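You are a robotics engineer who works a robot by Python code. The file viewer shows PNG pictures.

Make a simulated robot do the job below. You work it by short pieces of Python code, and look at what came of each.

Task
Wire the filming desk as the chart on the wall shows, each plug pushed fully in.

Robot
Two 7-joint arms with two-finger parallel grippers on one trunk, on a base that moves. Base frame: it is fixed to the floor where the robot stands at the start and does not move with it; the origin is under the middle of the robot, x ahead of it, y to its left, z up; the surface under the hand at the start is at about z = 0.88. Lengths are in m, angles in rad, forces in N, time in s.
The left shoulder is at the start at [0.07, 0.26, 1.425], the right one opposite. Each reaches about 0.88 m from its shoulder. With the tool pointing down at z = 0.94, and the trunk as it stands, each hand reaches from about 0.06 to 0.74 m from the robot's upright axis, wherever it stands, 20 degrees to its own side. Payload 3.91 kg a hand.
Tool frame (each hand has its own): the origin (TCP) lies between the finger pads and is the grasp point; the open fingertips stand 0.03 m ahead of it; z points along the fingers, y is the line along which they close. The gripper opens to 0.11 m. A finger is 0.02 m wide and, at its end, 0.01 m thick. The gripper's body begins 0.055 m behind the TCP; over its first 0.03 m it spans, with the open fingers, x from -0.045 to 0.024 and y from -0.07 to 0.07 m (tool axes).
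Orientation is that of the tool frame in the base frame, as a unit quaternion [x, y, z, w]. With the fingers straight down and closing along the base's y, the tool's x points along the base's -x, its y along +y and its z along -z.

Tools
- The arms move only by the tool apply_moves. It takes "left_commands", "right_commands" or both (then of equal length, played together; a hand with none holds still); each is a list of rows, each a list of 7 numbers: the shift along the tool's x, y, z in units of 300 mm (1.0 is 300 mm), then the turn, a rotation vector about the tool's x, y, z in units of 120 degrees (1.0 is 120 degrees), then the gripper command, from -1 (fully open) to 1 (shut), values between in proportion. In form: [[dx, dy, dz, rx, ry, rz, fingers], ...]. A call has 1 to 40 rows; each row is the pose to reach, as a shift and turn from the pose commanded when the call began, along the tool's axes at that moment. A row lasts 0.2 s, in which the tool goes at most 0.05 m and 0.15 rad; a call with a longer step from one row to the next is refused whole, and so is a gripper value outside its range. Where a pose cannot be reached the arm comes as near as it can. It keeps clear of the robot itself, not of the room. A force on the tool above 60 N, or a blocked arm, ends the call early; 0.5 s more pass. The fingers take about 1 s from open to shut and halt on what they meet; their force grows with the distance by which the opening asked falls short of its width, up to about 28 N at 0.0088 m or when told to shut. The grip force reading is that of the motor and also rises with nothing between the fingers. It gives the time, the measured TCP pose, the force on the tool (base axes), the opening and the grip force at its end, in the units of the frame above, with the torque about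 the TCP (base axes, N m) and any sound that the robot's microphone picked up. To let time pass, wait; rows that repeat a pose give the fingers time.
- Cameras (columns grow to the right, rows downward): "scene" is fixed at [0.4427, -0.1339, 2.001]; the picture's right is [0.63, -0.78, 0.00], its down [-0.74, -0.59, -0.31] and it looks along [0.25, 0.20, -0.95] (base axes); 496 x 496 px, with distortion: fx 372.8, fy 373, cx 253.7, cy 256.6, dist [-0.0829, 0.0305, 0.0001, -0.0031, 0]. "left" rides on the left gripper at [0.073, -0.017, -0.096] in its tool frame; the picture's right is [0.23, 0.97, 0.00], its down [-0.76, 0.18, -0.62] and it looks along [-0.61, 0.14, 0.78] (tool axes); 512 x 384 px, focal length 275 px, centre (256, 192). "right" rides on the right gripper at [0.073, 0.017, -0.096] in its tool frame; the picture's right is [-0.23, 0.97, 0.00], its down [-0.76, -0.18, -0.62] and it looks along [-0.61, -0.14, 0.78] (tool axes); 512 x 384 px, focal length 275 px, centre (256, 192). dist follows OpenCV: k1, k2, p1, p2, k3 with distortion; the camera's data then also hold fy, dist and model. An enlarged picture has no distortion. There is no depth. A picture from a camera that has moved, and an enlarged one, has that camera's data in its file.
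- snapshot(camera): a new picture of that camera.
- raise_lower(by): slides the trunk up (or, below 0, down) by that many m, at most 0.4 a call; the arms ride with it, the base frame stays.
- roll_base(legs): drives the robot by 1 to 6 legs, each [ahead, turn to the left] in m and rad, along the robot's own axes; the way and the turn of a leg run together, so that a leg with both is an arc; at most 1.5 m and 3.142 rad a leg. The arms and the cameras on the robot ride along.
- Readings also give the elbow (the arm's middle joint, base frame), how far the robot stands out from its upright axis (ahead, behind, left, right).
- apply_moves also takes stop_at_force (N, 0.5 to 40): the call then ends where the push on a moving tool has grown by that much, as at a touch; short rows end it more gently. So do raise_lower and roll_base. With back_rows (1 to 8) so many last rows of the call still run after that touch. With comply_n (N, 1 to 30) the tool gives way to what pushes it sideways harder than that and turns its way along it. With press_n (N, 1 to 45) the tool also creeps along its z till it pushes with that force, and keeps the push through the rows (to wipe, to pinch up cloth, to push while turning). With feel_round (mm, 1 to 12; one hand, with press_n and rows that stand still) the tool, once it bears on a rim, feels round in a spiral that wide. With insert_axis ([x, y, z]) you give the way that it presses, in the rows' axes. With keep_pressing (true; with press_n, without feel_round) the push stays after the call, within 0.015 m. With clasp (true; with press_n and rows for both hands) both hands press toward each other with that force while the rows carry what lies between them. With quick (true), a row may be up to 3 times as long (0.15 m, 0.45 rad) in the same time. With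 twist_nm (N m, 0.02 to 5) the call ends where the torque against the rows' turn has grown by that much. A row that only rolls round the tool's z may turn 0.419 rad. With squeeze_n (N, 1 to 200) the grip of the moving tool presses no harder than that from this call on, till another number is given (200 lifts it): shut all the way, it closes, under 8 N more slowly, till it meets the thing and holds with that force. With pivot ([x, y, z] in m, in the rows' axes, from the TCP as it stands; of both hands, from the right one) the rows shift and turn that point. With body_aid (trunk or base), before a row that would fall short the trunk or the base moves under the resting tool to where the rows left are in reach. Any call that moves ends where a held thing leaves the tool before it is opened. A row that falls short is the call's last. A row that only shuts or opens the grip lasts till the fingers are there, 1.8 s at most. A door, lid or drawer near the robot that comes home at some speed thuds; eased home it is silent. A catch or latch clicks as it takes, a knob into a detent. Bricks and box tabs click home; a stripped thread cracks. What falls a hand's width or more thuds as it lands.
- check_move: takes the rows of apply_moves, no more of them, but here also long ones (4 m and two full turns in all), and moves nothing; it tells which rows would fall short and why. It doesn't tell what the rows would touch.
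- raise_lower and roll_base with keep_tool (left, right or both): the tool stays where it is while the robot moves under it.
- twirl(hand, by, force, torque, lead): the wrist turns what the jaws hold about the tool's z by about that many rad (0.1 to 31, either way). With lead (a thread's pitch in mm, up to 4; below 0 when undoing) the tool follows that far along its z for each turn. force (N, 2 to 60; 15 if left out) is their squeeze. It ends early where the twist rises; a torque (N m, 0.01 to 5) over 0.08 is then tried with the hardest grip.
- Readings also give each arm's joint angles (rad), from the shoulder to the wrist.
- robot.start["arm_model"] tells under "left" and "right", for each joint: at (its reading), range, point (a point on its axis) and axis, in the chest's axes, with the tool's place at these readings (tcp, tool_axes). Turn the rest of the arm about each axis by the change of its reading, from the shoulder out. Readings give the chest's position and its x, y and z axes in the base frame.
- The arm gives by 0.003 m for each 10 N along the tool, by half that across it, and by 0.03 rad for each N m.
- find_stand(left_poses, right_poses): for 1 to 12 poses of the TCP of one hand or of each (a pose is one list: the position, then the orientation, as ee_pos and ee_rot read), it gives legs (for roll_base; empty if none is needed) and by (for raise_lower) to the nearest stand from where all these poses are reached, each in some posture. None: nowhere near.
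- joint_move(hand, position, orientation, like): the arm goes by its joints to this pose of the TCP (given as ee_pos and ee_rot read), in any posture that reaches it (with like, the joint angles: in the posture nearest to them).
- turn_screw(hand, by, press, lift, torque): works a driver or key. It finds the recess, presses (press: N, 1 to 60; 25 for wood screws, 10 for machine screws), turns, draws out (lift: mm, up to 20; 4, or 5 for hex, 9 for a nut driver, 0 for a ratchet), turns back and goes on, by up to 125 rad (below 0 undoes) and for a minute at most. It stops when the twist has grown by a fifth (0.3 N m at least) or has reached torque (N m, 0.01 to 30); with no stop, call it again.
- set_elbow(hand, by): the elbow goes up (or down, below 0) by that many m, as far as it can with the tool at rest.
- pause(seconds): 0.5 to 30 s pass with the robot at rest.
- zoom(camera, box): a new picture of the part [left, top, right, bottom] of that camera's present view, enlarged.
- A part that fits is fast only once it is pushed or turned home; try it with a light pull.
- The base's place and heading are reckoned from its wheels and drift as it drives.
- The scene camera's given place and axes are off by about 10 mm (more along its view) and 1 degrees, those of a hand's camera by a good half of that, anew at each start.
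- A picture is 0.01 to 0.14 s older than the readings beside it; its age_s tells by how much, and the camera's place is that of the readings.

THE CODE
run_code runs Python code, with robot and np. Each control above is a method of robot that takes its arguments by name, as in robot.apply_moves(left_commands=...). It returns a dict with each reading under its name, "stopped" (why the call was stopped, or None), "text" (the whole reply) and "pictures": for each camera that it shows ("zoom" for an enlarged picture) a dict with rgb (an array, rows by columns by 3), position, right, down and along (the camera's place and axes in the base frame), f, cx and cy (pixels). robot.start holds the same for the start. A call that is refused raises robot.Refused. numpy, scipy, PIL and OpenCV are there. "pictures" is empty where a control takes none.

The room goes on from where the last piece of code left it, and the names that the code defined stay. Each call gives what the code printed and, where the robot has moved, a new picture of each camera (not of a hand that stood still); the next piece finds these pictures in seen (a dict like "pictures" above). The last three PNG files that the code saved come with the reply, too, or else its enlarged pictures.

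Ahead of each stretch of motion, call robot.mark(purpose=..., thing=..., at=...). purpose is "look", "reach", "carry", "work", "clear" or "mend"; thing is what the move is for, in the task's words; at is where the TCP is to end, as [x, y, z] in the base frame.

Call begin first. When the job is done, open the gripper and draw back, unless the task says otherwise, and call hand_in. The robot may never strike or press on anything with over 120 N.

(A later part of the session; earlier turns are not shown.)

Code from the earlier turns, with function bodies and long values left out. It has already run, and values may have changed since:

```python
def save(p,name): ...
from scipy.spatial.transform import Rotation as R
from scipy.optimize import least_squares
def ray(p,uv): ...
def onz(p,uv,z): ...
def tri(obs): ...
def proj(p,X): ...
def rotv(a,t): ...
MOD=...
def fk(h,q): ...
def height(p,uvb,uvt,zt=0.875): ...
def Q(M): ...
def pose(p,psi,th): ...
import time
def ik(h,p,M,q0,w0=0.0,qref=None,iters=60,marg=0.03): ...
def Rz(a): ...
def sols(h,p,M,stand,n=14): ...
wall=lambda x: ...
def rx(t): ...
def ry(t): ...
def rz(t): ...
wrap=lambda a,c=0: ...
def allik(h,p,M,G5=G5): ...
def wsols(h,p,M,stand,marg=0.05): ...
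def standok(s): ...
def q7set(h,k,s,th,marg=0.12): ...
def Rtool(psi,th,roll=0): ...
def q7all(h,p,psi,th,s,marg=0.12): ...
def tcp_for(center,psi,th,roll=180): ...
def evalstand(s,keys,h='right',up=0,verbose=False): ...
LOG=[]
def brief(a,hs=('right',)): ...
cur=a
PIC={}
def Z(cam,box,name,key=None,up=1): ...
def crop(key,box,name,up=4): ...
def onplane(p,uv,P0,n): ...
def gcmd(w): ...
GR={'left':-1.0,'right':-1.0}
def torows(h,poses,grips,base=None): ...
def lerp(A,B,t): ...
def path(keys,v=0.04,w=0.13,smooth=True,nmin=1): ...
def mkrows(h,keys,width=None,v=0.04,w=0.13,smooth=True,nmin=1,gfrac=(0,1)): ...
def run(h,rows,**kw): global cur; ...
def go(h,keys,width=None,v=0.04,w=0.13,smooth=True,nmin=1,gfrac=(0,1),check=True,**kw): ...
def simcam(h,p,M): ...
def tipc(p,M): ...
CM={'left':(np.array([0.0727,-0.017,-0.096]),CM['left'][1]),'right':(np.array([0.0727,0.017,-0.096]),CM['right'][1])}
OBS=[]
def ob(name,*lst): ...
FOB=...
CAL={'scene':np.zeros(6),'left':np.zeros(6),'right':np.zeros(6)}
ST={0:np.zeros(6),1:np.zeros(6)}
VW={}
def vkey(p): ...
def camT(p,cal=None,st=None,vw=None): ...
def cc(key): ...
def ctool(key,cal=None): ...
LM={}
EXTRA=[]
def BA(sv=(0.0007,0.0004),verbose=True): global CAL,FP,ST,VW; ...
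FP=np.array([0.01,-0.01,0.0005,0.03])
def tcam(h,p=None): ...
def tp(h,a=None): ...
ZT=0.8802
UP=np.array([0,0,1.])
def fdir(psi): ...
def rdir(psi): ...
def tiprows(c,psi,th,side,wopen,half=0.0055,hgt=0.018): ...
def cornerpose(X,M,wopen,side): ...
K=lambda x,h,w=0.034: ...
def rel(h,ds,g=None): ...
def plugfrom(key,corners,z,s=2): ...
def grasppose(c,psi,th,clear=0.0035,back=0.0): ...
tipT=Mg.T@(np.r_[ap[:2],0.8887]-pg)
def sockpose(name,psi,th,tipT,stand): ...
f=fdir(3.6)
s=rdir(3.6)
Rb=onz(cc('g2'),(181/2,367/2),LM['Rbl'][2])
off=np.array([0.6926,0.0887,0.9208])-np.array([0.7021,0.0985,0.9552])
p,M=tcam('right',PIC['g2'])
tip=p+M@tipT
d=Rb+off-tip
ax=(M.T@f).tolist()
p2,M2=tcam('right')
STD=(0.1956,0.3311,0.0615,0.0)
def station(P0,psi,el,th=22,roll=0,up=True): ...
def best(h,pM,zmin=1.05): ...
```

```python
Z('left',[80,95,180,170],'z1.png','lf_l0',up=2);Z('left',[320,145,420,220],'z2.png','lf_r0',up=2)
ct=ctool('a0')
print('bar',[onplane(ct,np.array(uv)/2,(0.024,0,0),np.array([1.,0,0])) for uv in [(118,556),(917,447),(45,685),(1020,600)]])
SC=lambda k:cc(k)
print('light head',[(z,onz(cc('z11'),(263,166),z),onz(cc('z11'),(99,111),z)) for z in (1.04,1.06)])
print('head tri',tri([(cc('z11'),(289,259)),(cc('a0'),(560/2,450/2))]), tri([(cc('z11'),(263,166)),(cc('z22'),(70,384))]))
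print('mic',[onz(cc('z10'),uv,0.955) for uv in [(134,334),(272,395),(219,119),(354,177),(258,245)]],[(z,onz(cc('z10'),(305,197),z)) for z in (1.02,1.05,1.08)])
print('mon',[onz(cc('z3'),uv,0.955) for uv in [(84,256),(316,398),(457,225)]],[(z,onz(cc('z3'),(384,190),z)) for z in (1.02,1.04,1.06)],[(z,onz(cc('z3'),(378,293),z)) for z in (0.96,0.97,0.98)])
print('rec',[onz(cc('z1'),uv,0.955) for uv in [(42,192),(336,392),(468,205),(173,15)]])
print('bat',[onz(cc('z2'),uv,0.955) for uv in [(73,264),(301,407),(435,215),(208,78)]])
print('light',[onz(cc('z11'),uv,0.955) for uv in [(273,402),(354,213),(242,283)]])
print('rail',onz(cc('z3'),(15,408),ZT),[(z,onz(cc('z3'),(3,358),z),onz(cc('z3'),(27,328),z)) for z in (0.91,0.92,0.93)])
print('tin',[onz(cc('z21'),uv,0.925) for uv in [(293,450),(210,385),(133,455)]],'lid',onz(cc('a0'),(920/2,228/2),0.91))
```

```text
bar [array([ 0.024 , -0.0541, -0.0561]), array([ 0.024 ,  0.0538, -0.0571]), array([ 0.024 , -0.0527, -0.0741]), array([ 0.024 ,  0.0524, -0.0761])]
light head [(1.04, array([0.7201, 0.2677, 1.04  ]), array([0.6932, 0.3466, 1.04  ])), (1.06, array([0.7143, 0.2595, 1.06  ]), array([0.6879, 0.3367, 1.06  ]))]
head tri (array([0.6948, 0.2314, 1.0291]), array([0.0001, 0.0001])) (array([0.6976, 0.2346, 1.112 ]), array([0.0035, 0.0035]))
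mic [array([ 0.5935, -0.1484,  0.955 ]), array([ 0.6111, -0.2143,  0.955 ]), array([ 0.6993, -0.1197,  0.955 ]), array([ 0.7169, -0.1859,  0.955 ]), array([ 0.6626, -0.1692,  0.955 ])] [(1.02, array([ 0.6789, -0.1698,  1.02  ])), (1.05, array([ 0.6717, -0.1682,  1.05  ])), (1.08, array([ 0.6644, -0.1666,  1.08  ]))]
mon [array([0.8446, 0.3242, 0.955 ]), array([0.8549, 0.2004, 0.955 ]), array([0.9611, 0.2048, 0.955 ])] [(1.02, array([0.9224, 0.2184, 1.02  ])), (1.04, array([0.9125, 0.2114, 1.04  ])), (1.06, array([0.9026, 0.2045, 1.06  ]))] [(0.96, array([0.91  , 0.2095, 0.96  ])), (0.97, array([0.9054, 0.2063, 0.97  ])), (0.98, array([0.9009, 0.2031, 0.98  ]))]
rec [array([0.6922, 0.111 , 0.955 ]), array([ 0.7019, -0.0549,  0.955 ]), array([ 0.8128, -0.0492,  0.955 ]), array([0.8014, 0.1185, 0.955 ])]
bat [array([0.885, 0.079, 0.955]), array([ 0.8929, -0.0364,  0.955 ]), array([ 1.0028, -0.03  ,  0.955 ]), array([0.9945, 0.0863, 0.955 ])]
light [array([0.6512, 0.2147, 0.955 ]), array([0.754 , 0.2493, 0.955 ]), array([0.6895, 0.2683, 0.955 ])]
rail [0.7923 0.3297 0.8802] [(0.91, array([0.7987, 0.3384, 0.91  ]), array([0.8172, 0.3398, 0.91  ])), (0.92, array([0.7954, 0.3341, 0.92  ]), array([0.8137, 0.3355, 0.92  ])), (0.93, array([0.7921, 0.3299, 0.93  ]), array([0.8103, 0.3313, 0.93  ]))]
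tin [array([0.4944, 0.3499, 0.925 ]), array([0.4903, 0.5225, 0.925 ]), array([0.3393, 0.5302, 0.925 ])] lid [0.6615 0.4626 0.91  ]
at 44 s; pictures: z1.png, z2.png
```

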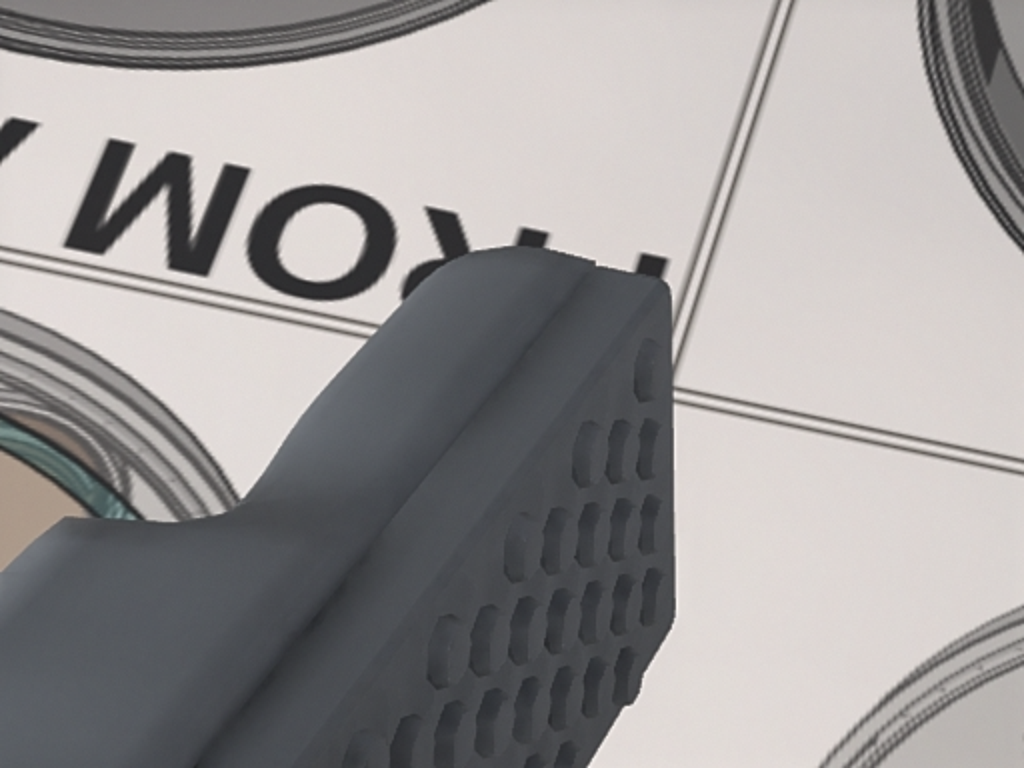

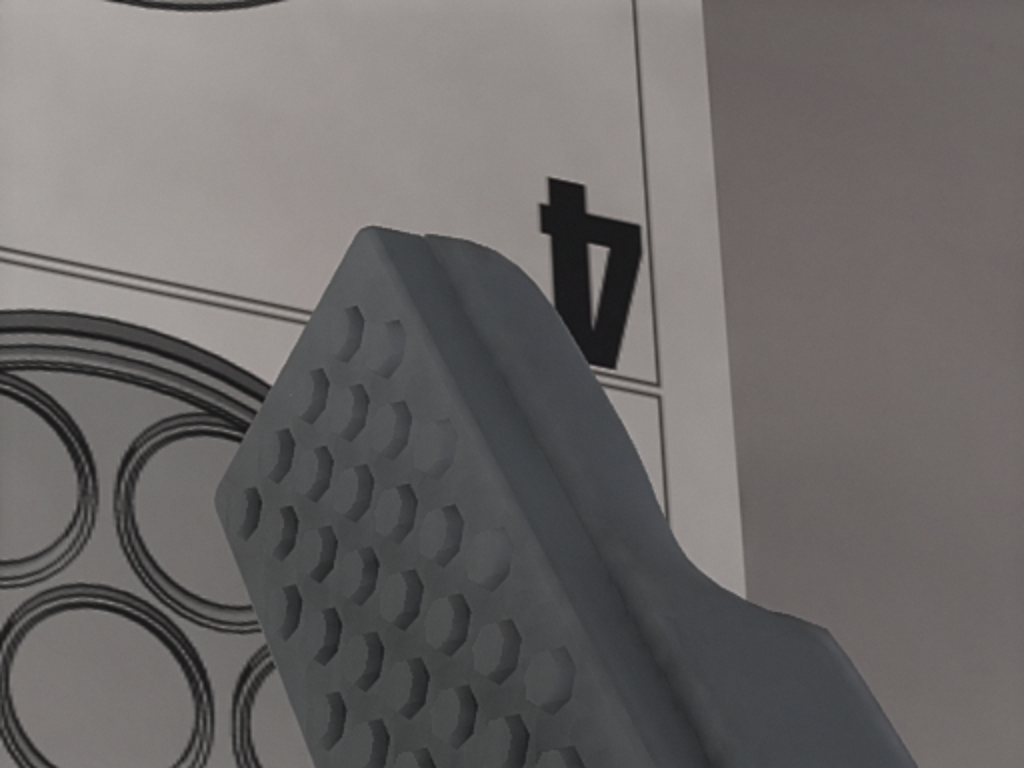

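```python
OB={'rec':('b',0.752,0.031,0.055,0.084,3.6,0.88,0.955),'bat':('b',0.944,0.025,0.056,0.059,3.7,0.88,0.955),'mon':('b',0.904,0.265,0.056,0.063,3.7,0.88,0.955),
'screen':('b',0.912,0.265,0.012,0.063,3.7,0.955,1.065),'light':('b',0.690,0.268,0.056,0.038,18.9,0.88,0.955),'head':('b',0.69,0.268,0.016,0.046,18.9,1.018,1.112),'pole':('c',0.69,0.268,0.008,0.95,1.03),
'mic':('b',0.655,-0.167,0.056,0.035,15,0.88,0.955),'stem':('c',0.66,-0.168,0.014,0.95,1.03),'caps':('c',0.66,-0.168,0.024,1.02,1.092),'rail':('b',0.821,0.02,0.01,0.312,3.7,0.88,0.93),
'tin':('c',0.41,0.44,0.125,0.88,0.935),'lid':('c',0.66,0.46,0.125,0.88,0.92),'jars':('b',0.39,0.7,0.13,0.13,3.7,0.88,0.96)}
def sdfs(X):
    out={}
    for k,o in OB.items():
        if o[0]=='b':
            d=np.abs((X-[o[1],o[2],(o[6]+o[7])/2])@Rz(np.radians(o[5])))-[o[3],o[4],(o[7]-o[6])/2]
        else:
            d=np.c_[np.hypot(X[:,0]-o[1],X[:,1]-o[2])-o[3],np.abs(X[:,2]-(o[4]+o[5])/2)-(o[5]-o[4])/2]
        out[k]=np.linalg.norm(np.maximum(d,0),axis=1)+np.minimum(d.max(1),0)
    out['table']=X[:,2]-ZT;out['wall']=X[:,1]-wall(X[:,0]);out['back']=1.0-0.065*X[:,1]-X[:,0]
    n=np.array([-0.868,-0.056,0.494]);out['board']=np.hypot(np.maximum((X-[0.775,0.365,0.88])@n,0),np.maximum(0.365-X[:,1],0))
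    return out
def boxpts(x,y,z,n=(3,3,3)):
    return np.array([[a,b,c] for a in np.linspace(*x,n[0]) for b in np.linspace(*y,n[1]) for c in np.linspace(*z,n[2])])
def handpts(h,w):
    P_=[];sg=-1 if h=='left' else 1
    for s in(-1,1):
        P_.append(boxpts((-.01,.01),(s*w/2,s*(w/2+.011)),(0.012,0.03),(2,2,2)));P_.append(boxpts((-.011,.011),(s*w/2,s*(w/2+.017)),(-.055,0.011),(2,2,5)))
    hw=max(0.058,w/2+0.02)
    P_.append(boxpts((-.045,.024),(-hw,hw),(-.085,-.055),(6,9,2)))
    A=np.concatenate(P_);r=np.zeros(len(A))
    B=np.array([[0.078,sg*0.017,-0.102],[0.05,sg*0.012,-0.115],[0,0,-0.115],[0,0,-0.15],[0,0,-0.19]]);rb=np.array([0.027,0.02,0.046,0.048,0.06])
    return np.r_[A,B],np.r_[r,rb]
def chest():
    return np.array(cur['chest position']),Rz(cur['robot x, y, heading'][2])
def armpts(h,q):
    C,B=chest();t,Rr,pts,axs=fk(h,q);W=pts@B.T+C
    L=lambda a,b,n:[a+(b-a)*t for t in np.linspace(0,1,n)]
    return np.array(L(W[2],W[3],5)+L(W[3],W[4],6)),np.array([.06,.06,.06,.065,.078,.078,.055,.045,.045,.055,.06]),W
def clear(h,ps,w,skip=(),arm=True,q0=None,ret=False):
    A,r=handpts(h,w);bestd={};q=np.array(q0 if q0 is not None else cur[h+'_joint angles']);C,B=chest();allp=[];emax=0
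    for i,(p,M) in enumerate(ps):
        X=A@M.T+p;rr=r
        if arm:
            q,e,_=ik(h,B.T@(p-C),B.T@M,q,iters=25,marg=0.02);emax=max(emax,e);X2,r2,W=armpts(h,q);X=np.r_[X,X2];rr=np.r_[r,r2]
        allp.append((X,rr))
        for k,d in sdfs(X).items():
            if k in skip:continue
            d=d-rr;j=np.argmin(d)
            if d[j]<bestd.get(k,(9,))[0]:bestd[k]=(d[j],i,j)
    print(h,'clear mm:',' '.join('%s %.0f(r%d,p%d)'%(k,1000*v[0],v[1],v[2]) for k,v in sorted(bestd.items(),key=lambda kv:kv[1][0])[:5]),'| ikerr %.4f q'%emax,q.round(2),'E',W[3].round(3) if arm else '')
    if ret:return allp,q
def between(Al,Ar):
    n=max(len(Al),len(Ar));o=[]
    for i in range(n):
        (X,r),(Y,s)=Al[min(i,len(Al)-1)],Ar[min(i,len(Ar)-1)]
        o.append((np.linalg.norm(X[:,None]-Y[None],axis=2)-r[:,None]-s[None]).min())
    print('between arms mm',np.round(1000*np.array(o)))
def resample(ps,start,n):
    full=[start]+ps;out=[]
    for i in range(n):
        t=(i+1)/n*len(ps);k=min(int(t),len(ps)-1);out.append(lerp(full[k],full[k+1],t-k))
    return out
P0=np.array([0.55,0.2,1.01]);PSI_S,EL_S=90,12
Rp,Lp=station(P0,PSI_S,EL_S,up=False);AX=-Lp[1][:,2]
pr,Mr=tp('right');pl,Ml=tp('left')
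keysR=[(pr-0.025*f+UP*0.003,Mr),(pr+[-0.07,0.02,0.035],Rtool(35,26,180)),Rp]
Lpre=(Lp[0]+0.025*AX,Lp[1]);keysL=[(np.array([0.585,0.42,1.12]),lerp((pl,Ml),Lpre,0.75)[1]),Lpre]
psR=path([(pr,Mr)]+keysR,v=0.03);psL=path([(pl,Ml)]+keysL,v=0.04)
n=max(len(psR),len(psL));psR=resample(psR,(pr,Mr),n);psL=resample(psL,(pl,Ml),n)
Ar,_=clear('right',psR,0.011,ret=True);Al,ql=clear('left',psL,0.06,ret=True);between(Al,Ar)
for sg in(1,-1):clear('left',[(Lp[0],Lp[1]@Rz(sg*t)) for t in np.linspace(0,np.pi/2,7)],0.005,q0=ql)
print(n,Lp)
```

```text
right clear mm: rec 24(r0,p7) wall 36(r12,p173) table 38(r0,p31) head 90(r0,p147) light 91(r12,p35) | ikerr 0.0000 q [ 1.27  0.97 -1.96  2.24 -0.56 -0.27 -2.12] E [ 0.522 -0.203  1.343]
left clear mm: tin 9(r17,p164) lid 30(r17,p164) head 48(r14,p45) table 58(r17,p164) light 59(r17,p163) | ikerr 0.0000 q [ 0.74  0.37 -1.63  1.71 -0.12  0.12  0.69] E [0.485 0.721 1.156]
between arms mm [444. 427. 408. 389. 369. 350. 328. 304. 281. 259. 239. 220. 190. 160. 136.  94.  54.  35.]
left clear mm: head 10(r6,p164) tin 15(r0,p164) lid 21(r2,p164) light 31(r4,p164) pole 50(r6,p164) | ikerr 0.0000 q [ 0.91  0.27 -1.95  1.65  0.17  0.11 -0.73] E [0.529 0.688 1.187]
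left clear mm: tin 11(r1,p164) light 32(r5,p73) head 37(r3,p72) lid 37(r0,p164) table 52(r0,p164) | ikerr 0.0000 q [ 0.55  0.29 -1.32  1.64 -0.41  0.08  2.11] E [0.444 0.69  1.114]
18 (array([0.55  , 0.2225, 1.0148]), array([[ 0.    ,  1.    , -0.    ],
       [ 0.2079, -0.    , -0.9781],
       [-0.9781,  0.    , -0.2079]]))
at 44 s; pictures: none, as the robot has not moved
```

```python
def plan2(keysL,keysR,vL=0.04,vR=0.03,wL=0.05,wR=0.02,skipL=(),skipR=(),smooth=True):
    sl,sr=tp('left'),tp('right')
    psR=path([sr]+keysR,v=vR,smooth=smooth);psL=path([sl]+keysL,v=vL,smooth=smooth)
    n=max(len(psR),len(psL));psR=resample(psR,sr,n);psL=resample(psL,sl,n)
    Ar,_=clear('right',psR,wR,ret=True,skip=skipR);Al,_=clear('left',psL,wL,ret=True,skip=skipL);between(Al,Ar)
    return psL,psR
def gramp(h,n,width,fr=(0,1)):
    g0=GR[h];g1=g0 if width is None else gcmd(width)
    return [g0+(g1-g0)*np.clip(((i+1)/n-fr[0])/(fr[1]-fr[0]),0,1) for i in range(n)]
def run2(rl,rr,check=True,**kw):
    global cur
    if check:
        c=robot.check_move(left_commands=rl,right_commands=rr)
        if 'every row is in reach' not in c['text']:
            print('NOT MOVED:',c['text']);return None
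    a=robot.apply_moves(left_commands=rl,right_commands=rr,**kw);cur=a;LOG.append(a);GR['left']=rl[-1][6];GR['right']=rr[-1][6]
    brief(a,('left','right'))
    ex=[l for l in a['text'].split('\n') if not l.startswith(('left_','right_','clock','trunk','robot x','stands','chest'))]
    print(' |'.join(ex),'chest z',a['chest position'][2]);return a
def go2(psL,psR,wL=None,wR=None,frL=(0,1),frR=(0,1),**kw):
    n=len(psL);a=run2(torows('left',psL,gramp('left',n,wL,frL)),torows('right',psR,gramp('right',n,wR,frR)),**kw)
    if a:
        for h,ps in(('left',psL),('right',psR)):
            p,M=tp(h);print(h,'err mm',1000*(p-ps[-1][0]),'rot',R.from_matrix(M@ps[-1][1].T).as_rotvec())
    return a
P0=np.array([0.55,0.21,1.022]);PSI_S,EL_S=89,12
Rp,Lp=station(P0,PSI_S,EL_S,up=False);AX=-Lp[1][:,2]
Lpre=(Lp[0]+0.025*AX,Lp[1])
psL,psR=plan2([(np.array([0.58,0.42,1.125]),lerp((pl,Ml),Lpre,0.78)[1]),Lpre],[(pr-0.025*f+UP*0.003,Mr),(pr+[-0.07,0.02,0.035],Rtool(35,26,180)),Rp])
robot.mark(purpose="carry",thing="yellow plug (to the left hand, to turn it level)",at=Rp[0].tolist())
a=go2(psL,psR,wL=0.022,frL=(0,0.7))
Z('right',[180,20,340,200],'z1.png','h1',up=2);Z('left',[180,60,340,200],'z2.png','h2',up=2)
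```

```text
right clear mm: rec 24(r0,p7) table 38(r0,p31) wall 38(r11,p173) light 89(r12,p35) head 90(r0,p147) | ikerr 0.0000 q [ 1.29  0.95 -1.95  2.27 -0.58 -0.3  -2.05] E [ 0.529 -0.198  1.346]
left clear mm: tin 18(r17,p164) lid 36(r17,p164) head 49(r16,p73) table 70(r17,p164) light 73(r17,p163) | ikerr 0.0000 q [ 0.76  0.4  -1.63  1.74 -0.15  0.13  0.71] E [0.488 0.732 1.164]
between arms mm [444. 432. 414. 395. 376. 358. 336. 311. 288. 265. 244. 224. 199. 166. 139.  96.  53.  33.]
t=47.9 stop=None 
 left p=[0.5508 0.2566 1.0308] F=[-0.1 -0.2  0.4] T=[0.01 0.03 0.02] w=0.0220 gf=0.1 q=[ 0.81  0.4  -1.71  1.74 -0.07  0.13  0.74] E=[0.499 0.733 1.174]
 right p=[0.552  0.1729 1.042 ] F=[-0.4 -0.3  0.2] T=[ 0.    0.02 -0.02] w=0.0111 gf=28.6 q=[ 1.28  0.94 -1.94  2.27 -0.58 -0.29 -2.06] E=[ 0.532 -0.2    1.342]
left joints allow a turn about the tool's z of: [4.014, -2.443] |right joints allow a turn about the tool's z of: [5.061, -0.873] chest z 1.4261
left err mm [ 0.1493 -0.78    0.2526] rot [-0.0006  0.0011  0.0025]
right err mm [ 2.9414  1.4839 -0.0593] rot [ 0.0052 -0.0041  0.0099]
at 48 s; pictures: scene, right, left, z1.png, z2.png
```

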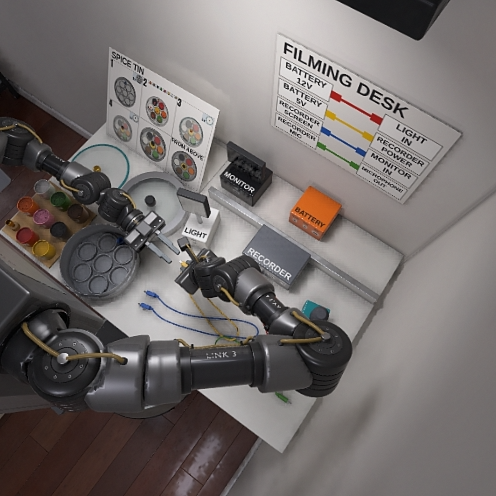

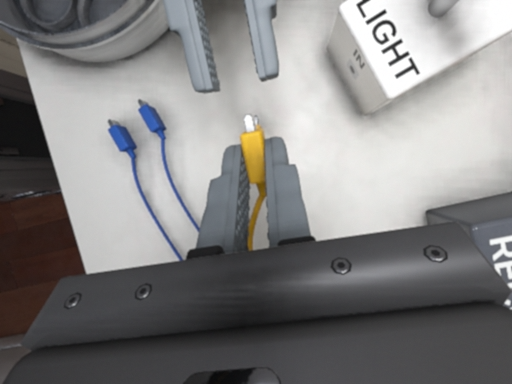

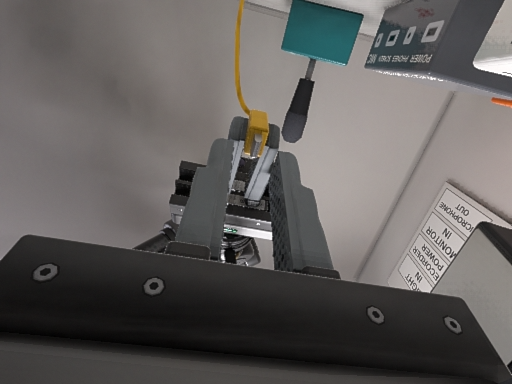

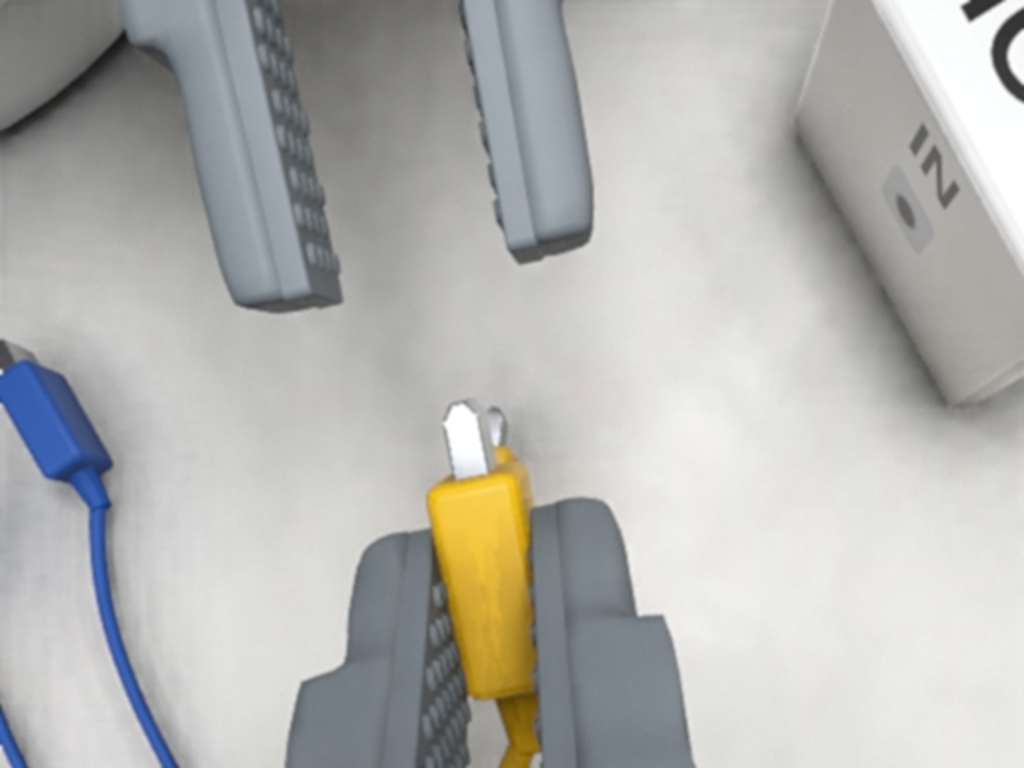

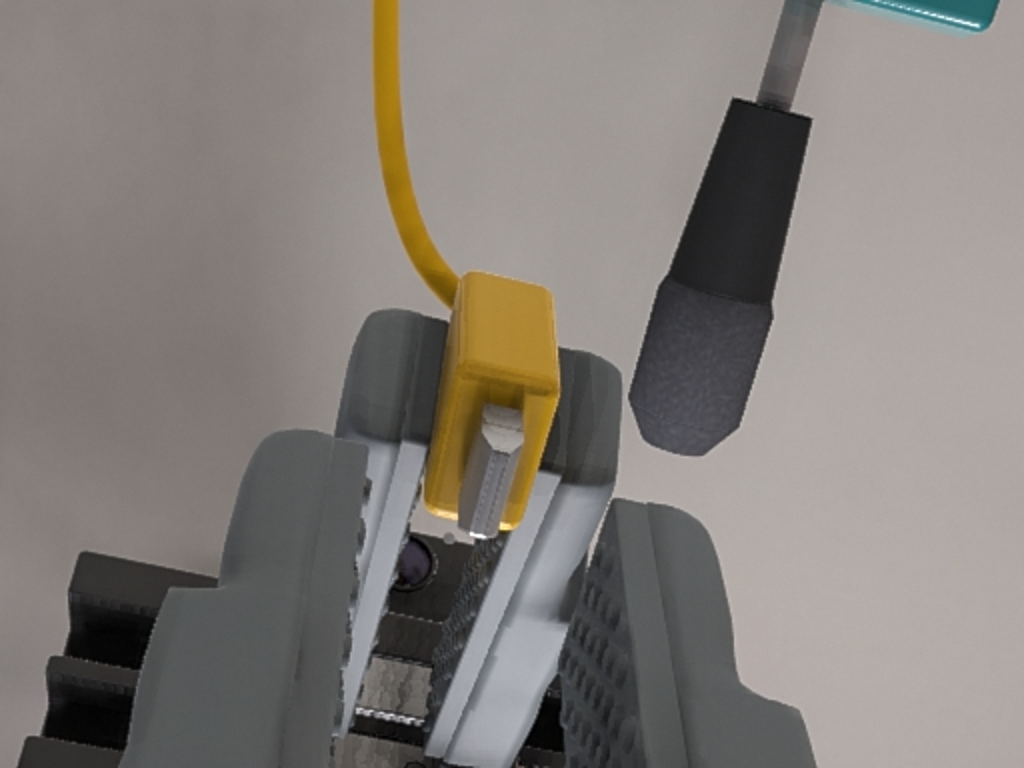

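```python
Z('left',[355,0,475,90],'z1.png','h3',up=2);Z('left',[270,0,400,150],'z2.png','h4',up=2);Z('right',[320,10,440,100],'z3.png','h5',up=2)
```

```text
at 48 s; pictures: z1.png, z2.png, z3.png
```

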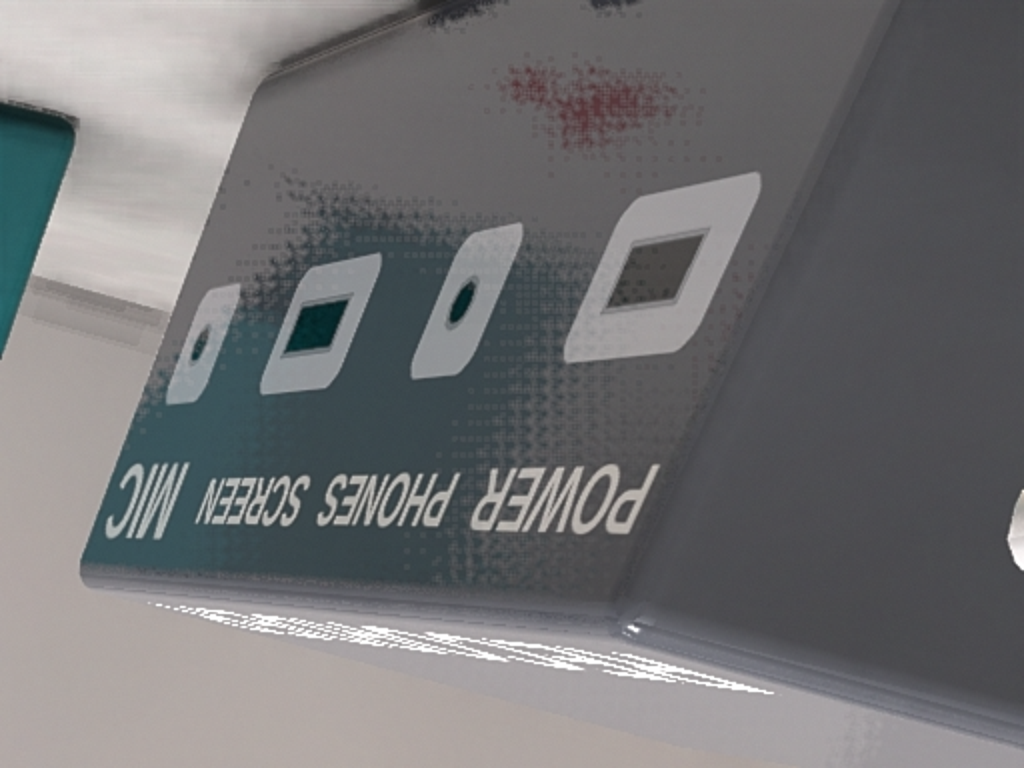

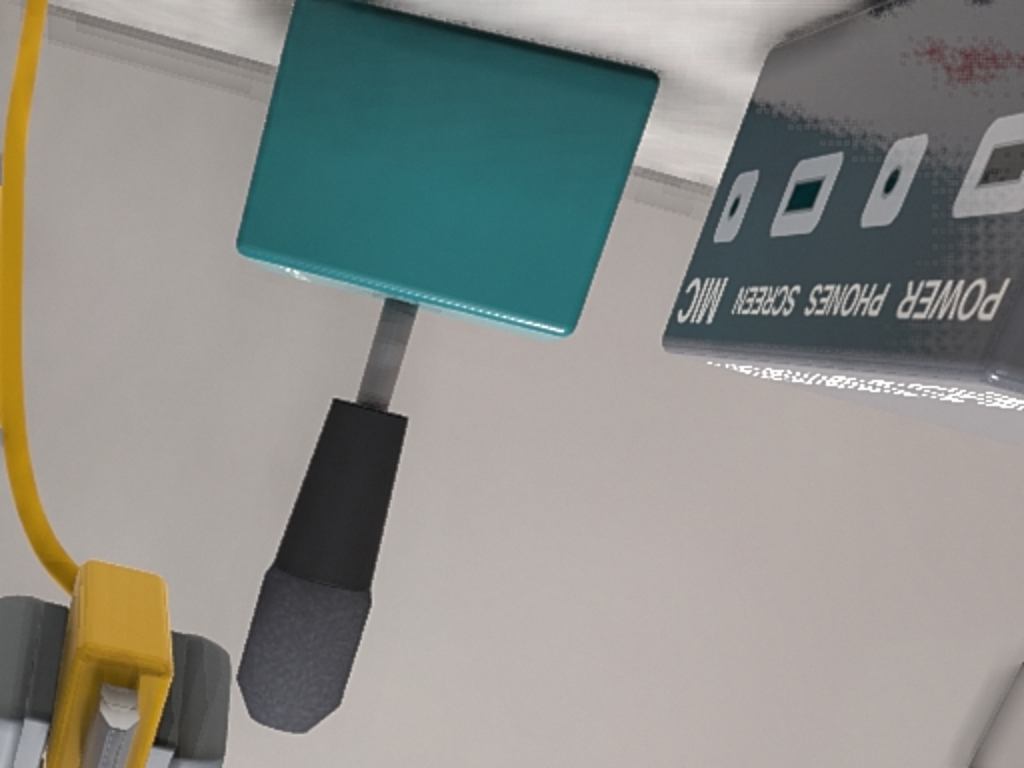

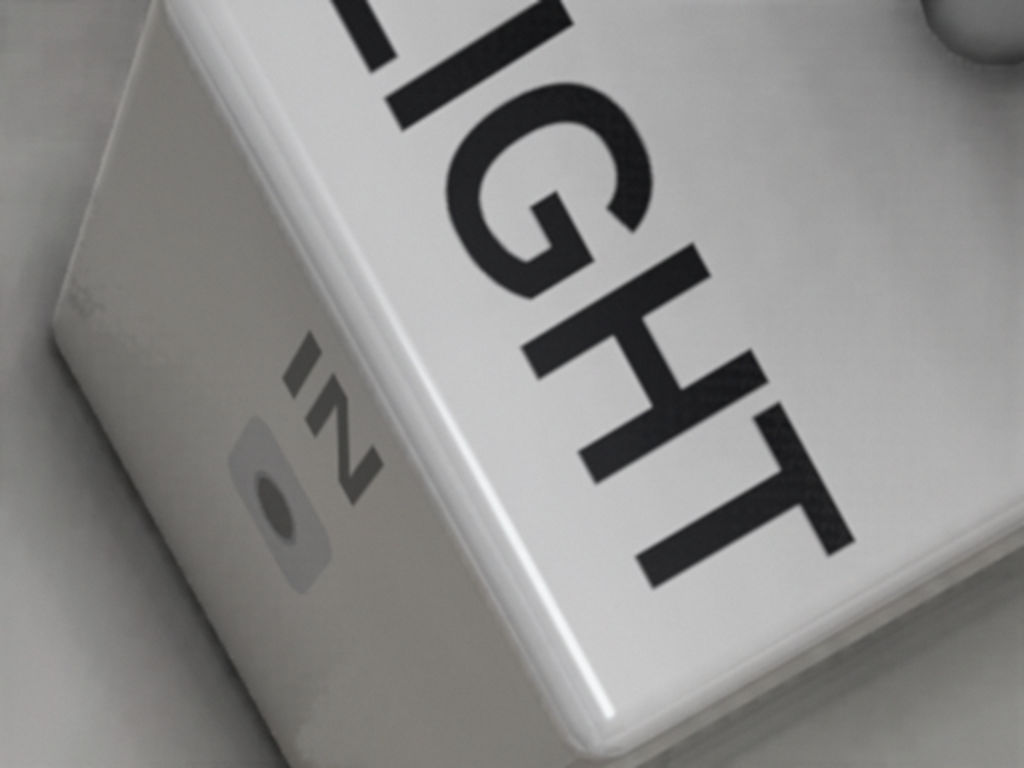

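```python
ob('POWER',('h3',657,273,2));ob('PHONES',('h3',463,302,2));ob('SCREEN',('h3',317,327,2));ob('MIC',('h3',200,345,2))
ob('LIGHT',('h5',276,505,2));ob('Tbo',('h5',653,590,2));ob('Tbi',('h5',635,557,2));ob('Tto',('h5',828,557,2));ob('Hbo',('h5',596,485,2));ob('Nbr',('h5',354,506,2))
ob('Rbl',('g2',181,367,2))
ob('apexH',('h1',462,403,2),('h2',482,534,2))
OBS[:]=[o for o in OBS if not (o[0]=='SCREEN' and o[1]=='z1')]
FOB+=[('lf_l0',333,140.5,-1,0,0.1097),('lf_l0',337.5,306,-1,1,0.1097),('lf_r0',183.5,113,1,0,0.1097),('lf_r0',107.5,248.5,1,1,0.1097),('h2',184,223.5,-1,0,0.022),('h2',308.5,249,1,0,0.022)]
XOB=[('h1','h2',254,126,1,1,0.022),('h1','h2',155.5,146.5,-1,1,0.022),('h1','h2',171,150.5,-1,0,0.022),('h2','h1',214,222.5,-1,0,0.0111),('h2','h1',280,238,1,0,0.0111)]
def toolT(p,vw=None,st=None):
    z={k:np.zeros(6) for k in CAL};o,C=camT(p,z,st,vw);M=C@CM[p['cam']][1].T
    return o-M@CM[p['cam']][0],M
def BA(sv=(0.001,0.0005),verbose=True):
    global CAL,ST,VW,FP
    names=sorted(set(o[0] for o in OBS));keys=sorted(set(o[1] for o in OBS)|set(x[0] for x in XOB)|set(x[1] for x in XOB));views=sorted(set(vkey(PIC[k]) for k in keys if PIC[k]['cam']!='scene'))
    for n in names:
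        if n not in LM:LM[n]=tri([(cc(k),(u,v)) for m,k,u,v in OBS if m==n])[0]
    sts=[s for s in ST if s!=1]
    x0=np.r_[CAL['scene'],CAL['left'],CAL['right'],np.concatenate([ST[s] for s in sts]),FP,np.concatenate([VW.get(v,np.zeros(6)) for v in views]),np.concatenate([LM[n] for n in names])]
    def un(x):
        cal={'scene':x[:6],'left':x[6:12],'right':x[12:18]};i=18;st={1:np.zeros(6)}
        for s in sts:st[s]=x[i:i+6];i+=6
        fp=x[i:i+4];i+=4;vw={}
        for v in views:vw[v]=x[i:i+6];i+=6
        return cal,st,fp,vw,dict(zip(names,x[i:].reshape(-1,3)))
    kv={k:(vkey(PIC[k]),PIC[k]['stand']) for k in keys};rep={v:k for k,v in kv.items()}
    def res(x,split=False):
        cal,st,fp,vw,lm=un(x);T0={v:camT(PIC[k],cal,st,vw) for v,k in rep.items()};r=[]
        def pj(k,X):
            o,C=T0[kv[k]];d=C.T@(X-o);p=PIC[k];return np.array([p['cx']+p['f']*d[0]/d[2],p['cy']+p['f']*d[1]/d[2]])
        for n,k,u,v in OBS:r.append(pj(k,lm[n])-[u,v])
        rf=[];fx=lambda s,rear,w:np.array([fp[1] if rear else fp[0],s*(w/2+fp[2]),fp[3]]);ct={}
        for k,u,v,s,rear,w in FOB:
            if k not in ct:ct[k]=ctool(k,cal)
            rf.append(proj(ct[k],fx(s,rear,w))-[u,v])
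        tt={}
        for k,k2,u,v,s,rear,w in XOB:
            if k2 not in tt:tt[k2]=toolT(PIC[k2],vw,st)
            t,M=tt[k2];rf.append(pj(k,t+M@fx(s,rear,w))-[u,v])
        if split:return np.array(r),np.array(rf)
        pr=[cal['scene']/np.r_[[.017]*3,[.015]*3],cal['left']/np.r_[[.01]*3,[.006]*3],cal['right']/np.r_[[.01]*3,[.006]*3]]
        pr+=[st[s]/np.array([.001,.001,.03,.02,.02,.001]) for s in sts]+[[(fp[0]+fp[1])/0.0005,(fp[0]-0.01)/0.002,(fp[2]-0.0005)/0.001,(fp[3]-0.03)/0.001]]
        pr+=[vw[v]/np.r_[[sv[0]]*3,[sv[1]]*3] for v in views]+[np.atleast_1d(f(lm)) for f in EXTRA]
        return np.r_[np.ravel(r)/0.8,np.ravel(rf)/1.3,np.concatenate(pr)]
    s=least_squares(res,x0,loss='soft_l1',f_scale=2.0,x_scale=0.001,max_nfev=12)
    CAL,ST,FP,VW,lm=un(s.x);LM.update(lm);r,rf=res(s.x,True)
    sd=np.sqrt(np.diag(np.linalg.inv(s.jac.T@s.jac)))
    if verbose:
        print('cost',s.cost,'rms',np.sqrt((r**2).mean()),'finger',rf.round(1).tolist(),'FP',FP)
        print('CAL',CAL,'sd',sd[6:18]);print('ST',ST)
        for v in views:print(v[0],np.array(v[1:]),(1000*VW[v]).round(1))
        for o,e in zip(OBS,r):
            if np.abs(e).max()>2.2:print('big',o,e)
        sl=sd[-3*len(names):].reshape(-1,3)
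        for n,e in zip(names,sl):print(n,LM[n],(1000*e).round(1))
t0=time.time();BA();print(time.time()-t0)
tL,ML=toolT(PIC['h2']);tR,MR=toolT(PIC['h1'])
axp=MR@Rtool(0,22,180).T@np.array([1,0,0]);upp=MR@Rtool(0,22,180).T@UP
tipW=LM['apexH']-0.0048*upp
print('tip in right',MR.T@(tipW-tR),tipT,'tip in left',ML.T@(tipW-tL),ML.T@(tR+MR@tipT-tL),'axis in left',ML.T@axp, ML.T@MR[:,1])
print('mic top',tri([(cc('h4'),(140,365)),(cc('z10'),(305,197))]))
```

```text
cost 95.55158933900529 rms 0.4716404530803007 finger [[0.7, -0.7], [-0.6, -0.1], [-1.5, 0.5], [1.4, -0.7], [1.0, -0.2], [-0.5, 0.3], [1.2, 2.0], [-2.1, -1.0], [0.0, -5.0], [0.3, -0.2], [-1.6, 2.1], [0.2, 0.1], [2.1, 0.4], [-0.0, -0.7], [-3.2, -0.5], [-0.1, -1.3], [0.5, 0.2], [1.3, 0.5], [1.0, -2.6], [-12.1, -6.5]] FP [ 0.0095 -0.0094  0.0007  0.0302]
CAL {'scene': array([-0.014 ,  0.0094, -0.0014, -0.0107, -0.006 ,  0.0197]), 'left': array([ 0.008 , -0.0035, -0.0043,  0.0028, -0.0027, -0.0019]), 'right': array([-0.0112,  0.0054, -0.0062, -0.0013, -0.0019, -0.0096])} sd [0.0035 0.0028 0.0013 0.0005 0.0005 0.0005 0.0022 0.0017 0.0011 0.0003 0.0004 0.0005]
ST {1: array([0., 0., 0., 0., 0., 0.]), 0: array([-0.0001,  0.0001,  0.0008, -0.0009,  0.0005, -0.0012])}
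left [0.5129 0.2233 1.2588] [-0.2  0.5 -0.2 -0.4 -0.8 -1.1]
left [0.5356 0.3651 0.982 ] [ 0.4 -0.3  1.   0.4  0.1 -1.7]
right [ 0.2932 -0.11    1.2226] [ 0.2 -0.3  0.1  0.4  0.3  0.2]
right [0.4874 0.225  1.1213] [ 0.1  0.  -0.5 -0.4 -0.1  0.8]
right [0.4943 0.2388 1.2222] [ 0.4 -0.1 -0.4 -0.1  0.6  0.6]
right [0.5571 0.2532 1.1108] [-0.  -0.3  0.2  1.4 -0.6 -0.6]
right [0.5691 0.1775 1.162 ] [-0.2  0.2 -0.   0.1 -0.2  0.8]
right [0.6048 0.2182 1.0688] [-0.2  0.1  0.6 -0.3 -0.1  0.3]
right [0.6706 0.0705 1.0642] [ 0.2  0.   0.  -0.1  1.   0.2]
right [0.6925 0.0718 1.0642] [ 0.1  0.1  0.  -0.7  0.3  0.1]
big ('Rbl', 'a1', 371.0, 157.0) [2.2679 0.2223]
12V [0.8857 0.0584 0.9212] [1.1 0.7 1.2]
5V [ 0.8906 -0.0166  0.9213] [1.1 0.8 1.3]
9V [0.8882 0.0209 0.9213] [1.1 0.7 1.2]
Hbo [0.6539 0.2365 0.9542] [0.4 0.3 0.8]
LIGHT [0.6371 0.2504 0.9196] [0.4 0.3 0.8]
Lbl [0.6373 0.2849 0.9541] [0.7 0.4 1.1]
Lto [0.652  0.2899 0.9541] [0.8 0.5 1.1]
MIC [ 0.6999 -0.0352  0.9204] [0.5 0.6 1. ]
Nbr [0.6397 0.2444 0.9356] [0.4 0.3 0.8]
OUT [ 0.5991 -0.1819  0.9216] [1.1 0.9 2.3]
PHONES [0.695  0.0479 0.9205] [0.4 0.5 0.8]
POWER [0.6928 0.0897 0.9208] [0.4 0.4 0.7]
Rbl [0.7024 0.0996 0.955 ] [0.4 0.4 0.7]
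SCREEN [0.6976 0.0066 0.9206] [0.5 0.6 0.9]
Tbi [0.6561 0.2299 0.9541] [0.4 0.3 0.8]
Tbo [0.6571 0.2269 0.9541] [0.4 0.3 0.8]
Tto [0.6712 0.2264 0.9542] [0.5 0.3 0.8]
apexH [0.5537 0.2099 1.0282] [0.3 0.4 0.7]
b1top [0.4384 0.2548 0.8992] [0.7 0.4 1. ]
b2top [0.4006 0.2421 0.8991] [0.8 0.5 1. ]
g1c [ 0.4901 -0.2288  0.8854] [1.1 1.1 2.9]
g2c [ 0.4514 -0.2328  0.8871] [1.1 1.1 3.1]
r1c [ 0.5504 -0.1495  0.8878] [0.9 0.8 2.6]
r2c [ 0.5175 -0.1288  0.8888] [0.9 0.8 2.6]
y1apex [0.5843 0.2219 0.8934] [0.3 0.3 1. ]
y1top [0.5773 0.2007 0.8974] [0.3 0.3 0.9]
7.500125169754028
tip in right [0.0218 0.0007 0.0378] [ 0.0214 -0.0001  0.0384] tip in left [-0.0016  0.0027  0.0457] [-0.0009  0.0019  0.0458] axis in left [-0.0061 -0.0061 -1.    ] [-0.0033  1.0001 -0.0061]
mic top (array([ 0.655 , -0.1659,  1.1084]), array([0.0024, 0.0024]))
at 48 s; pictures: none, as the robot has not moved
```

```python
XOB.pop()
OB['caps']=('c',0.657,-0.167,0.021,0.985,1.112);OB['stem']=('c',0.657,-0.167,0.008,0.95,1.0)
d=np.array([-0.0014,0.0025,0.022])
rows=[list(np.r_[d*np.array([a_,a_,b_])/0.3,0,0,0,g]) for a_,b_,g in [(0.5,0.2,gcmd(0.02)),(1,0.55,gcmd(0.018)),(1,0.85,gcmd(0.016)),(1,1,gcmd(0.015)),(1,1,gcmd(0.012)),(1,1,1.0)]]
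robot.mark(purpose="reach",thing="yellow plug's tip (left hand takes it to turn it level)",at=(tL+ML@d).tolist())
a=run('left',[list(map(float,r)) for r in rows]);brief(a,('right',))
Z('right',[200,70,320,190],'z1.png','h6',up=2)
```

```text
t=50.0 stop=None 
 left p=[0.5542 0.2354 1.0278] F=[-0.6 -0.6 -0.4] T=[ 0.   -0.04 -0.02] w=0.0033 gf=28.3 q=[ 0.8   0.35 -1.7   1.7  -0.07  0.12  0.74] E=[0.503 0.71  1.166]
left joints allow a turn about the tool's z of: [4.014, -2.618]
t=50.0 stop=None 
 right p=[0.5522 0.1728 1.0417] F=[ 0.9 -0.1 -0.8] T=[-0.02  0.   -0.01] w=0.0111 gf=27.6 q=[ 1.28  0.94 -1.94  2.27 -0.58 -0.29 -2.06] E=[ 0.534 -0.198  1.347]
at 50 s; pictures: scene, left, z1.png
```

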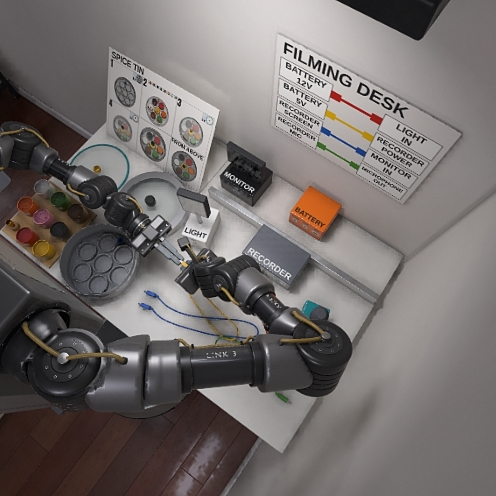

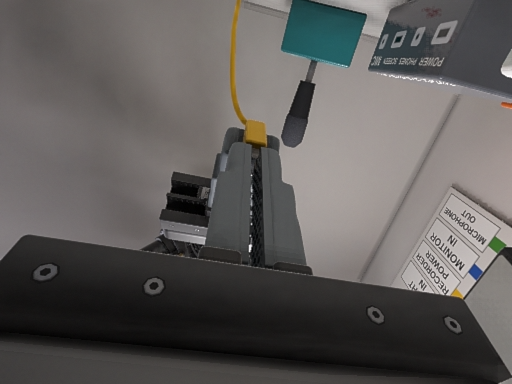

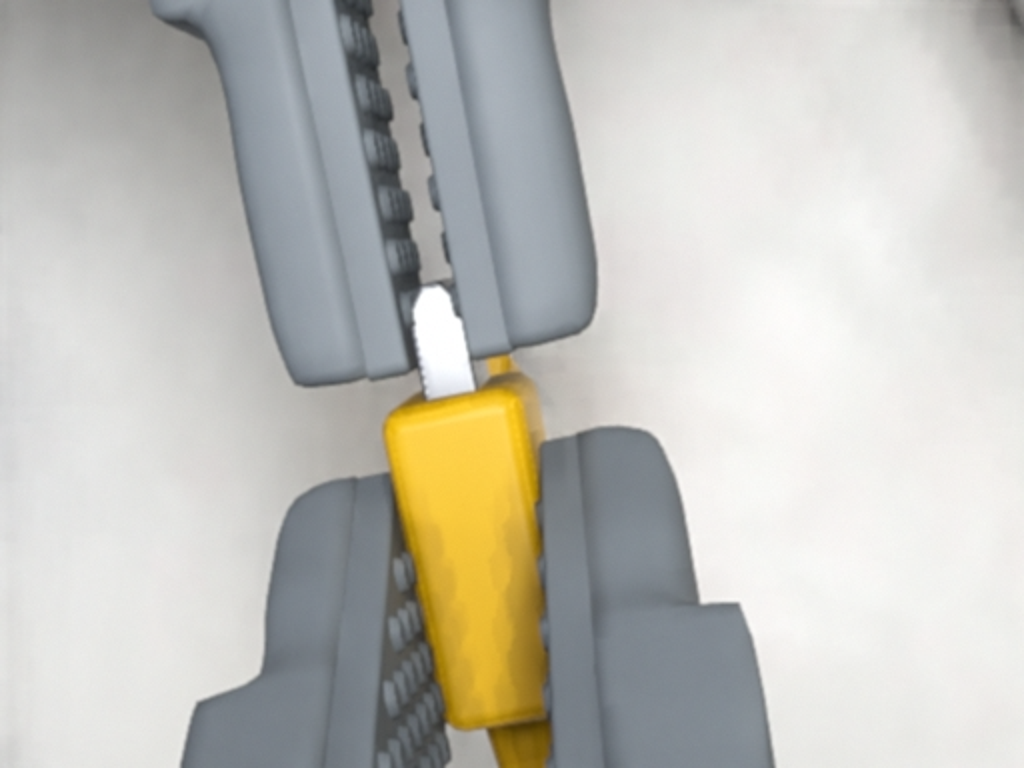

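```python
def rollrows(sign=-1,wR=0.036,dn=0.0025):
    rl=[[0,0,0,0,0,0,1.0]]*2+[[0,0,0,0,0,sign*0.75*t,1.0] for t in (0.1,0.3,0.5,0.7,0.9,1.0)]
    dv=Rtool(0,22,180).T@(-UP*dn)
    rr=[[0,0,0,0,0,0,gcmd(wR)]]*2+[list(map(float,np.r_[dv*t/0.3,0,0,0,gcmd(wR)])) for t in (0.2,0.4,0.6,0.8,1,1)]
    return rl,rr
robot.mark(purpose="work",thing="yellow plug (turn it level)",at=tp('left')[0].tolist())
a=run2(*rollrows())
Z('right',[200,70,320,190],'z1.png','h7',up=2);Z('left',[195,90,315,180],'z2.png','h8',up=2)
```

```text
t=52.5 stop=None 
 left p=[0.5533 0.2349 1.0268] F=[ 0.8 -0.8 -0.7] T=[ 0.03  0.01 -0.01] w=0.0033 gf=27.7 q=[ 0.64  0.34 -1.42  1.68 -0.33  0.11  2.19] E=[0.462 0.704 1.134]
 right p=[0.5525 0.1728 1.0403] F=[-0.4 -1.1  1. ] T=[-0.04  0.    0.  ] w=0.0359 gf=0.0 q=[ 1.27  0.94 -1.94  2.26 -0.58 -0.3  -2.07] E=[ 0.533 -0.198  1.345]
left joints allow a turn about the tool's z of: [5.585, -1.047] |right joints allow a turn about the tool's z of: [5.061, -0.873] chest z 1.4266
at 53 s; pictures: scene, right, left, z1.png, z2.png
```

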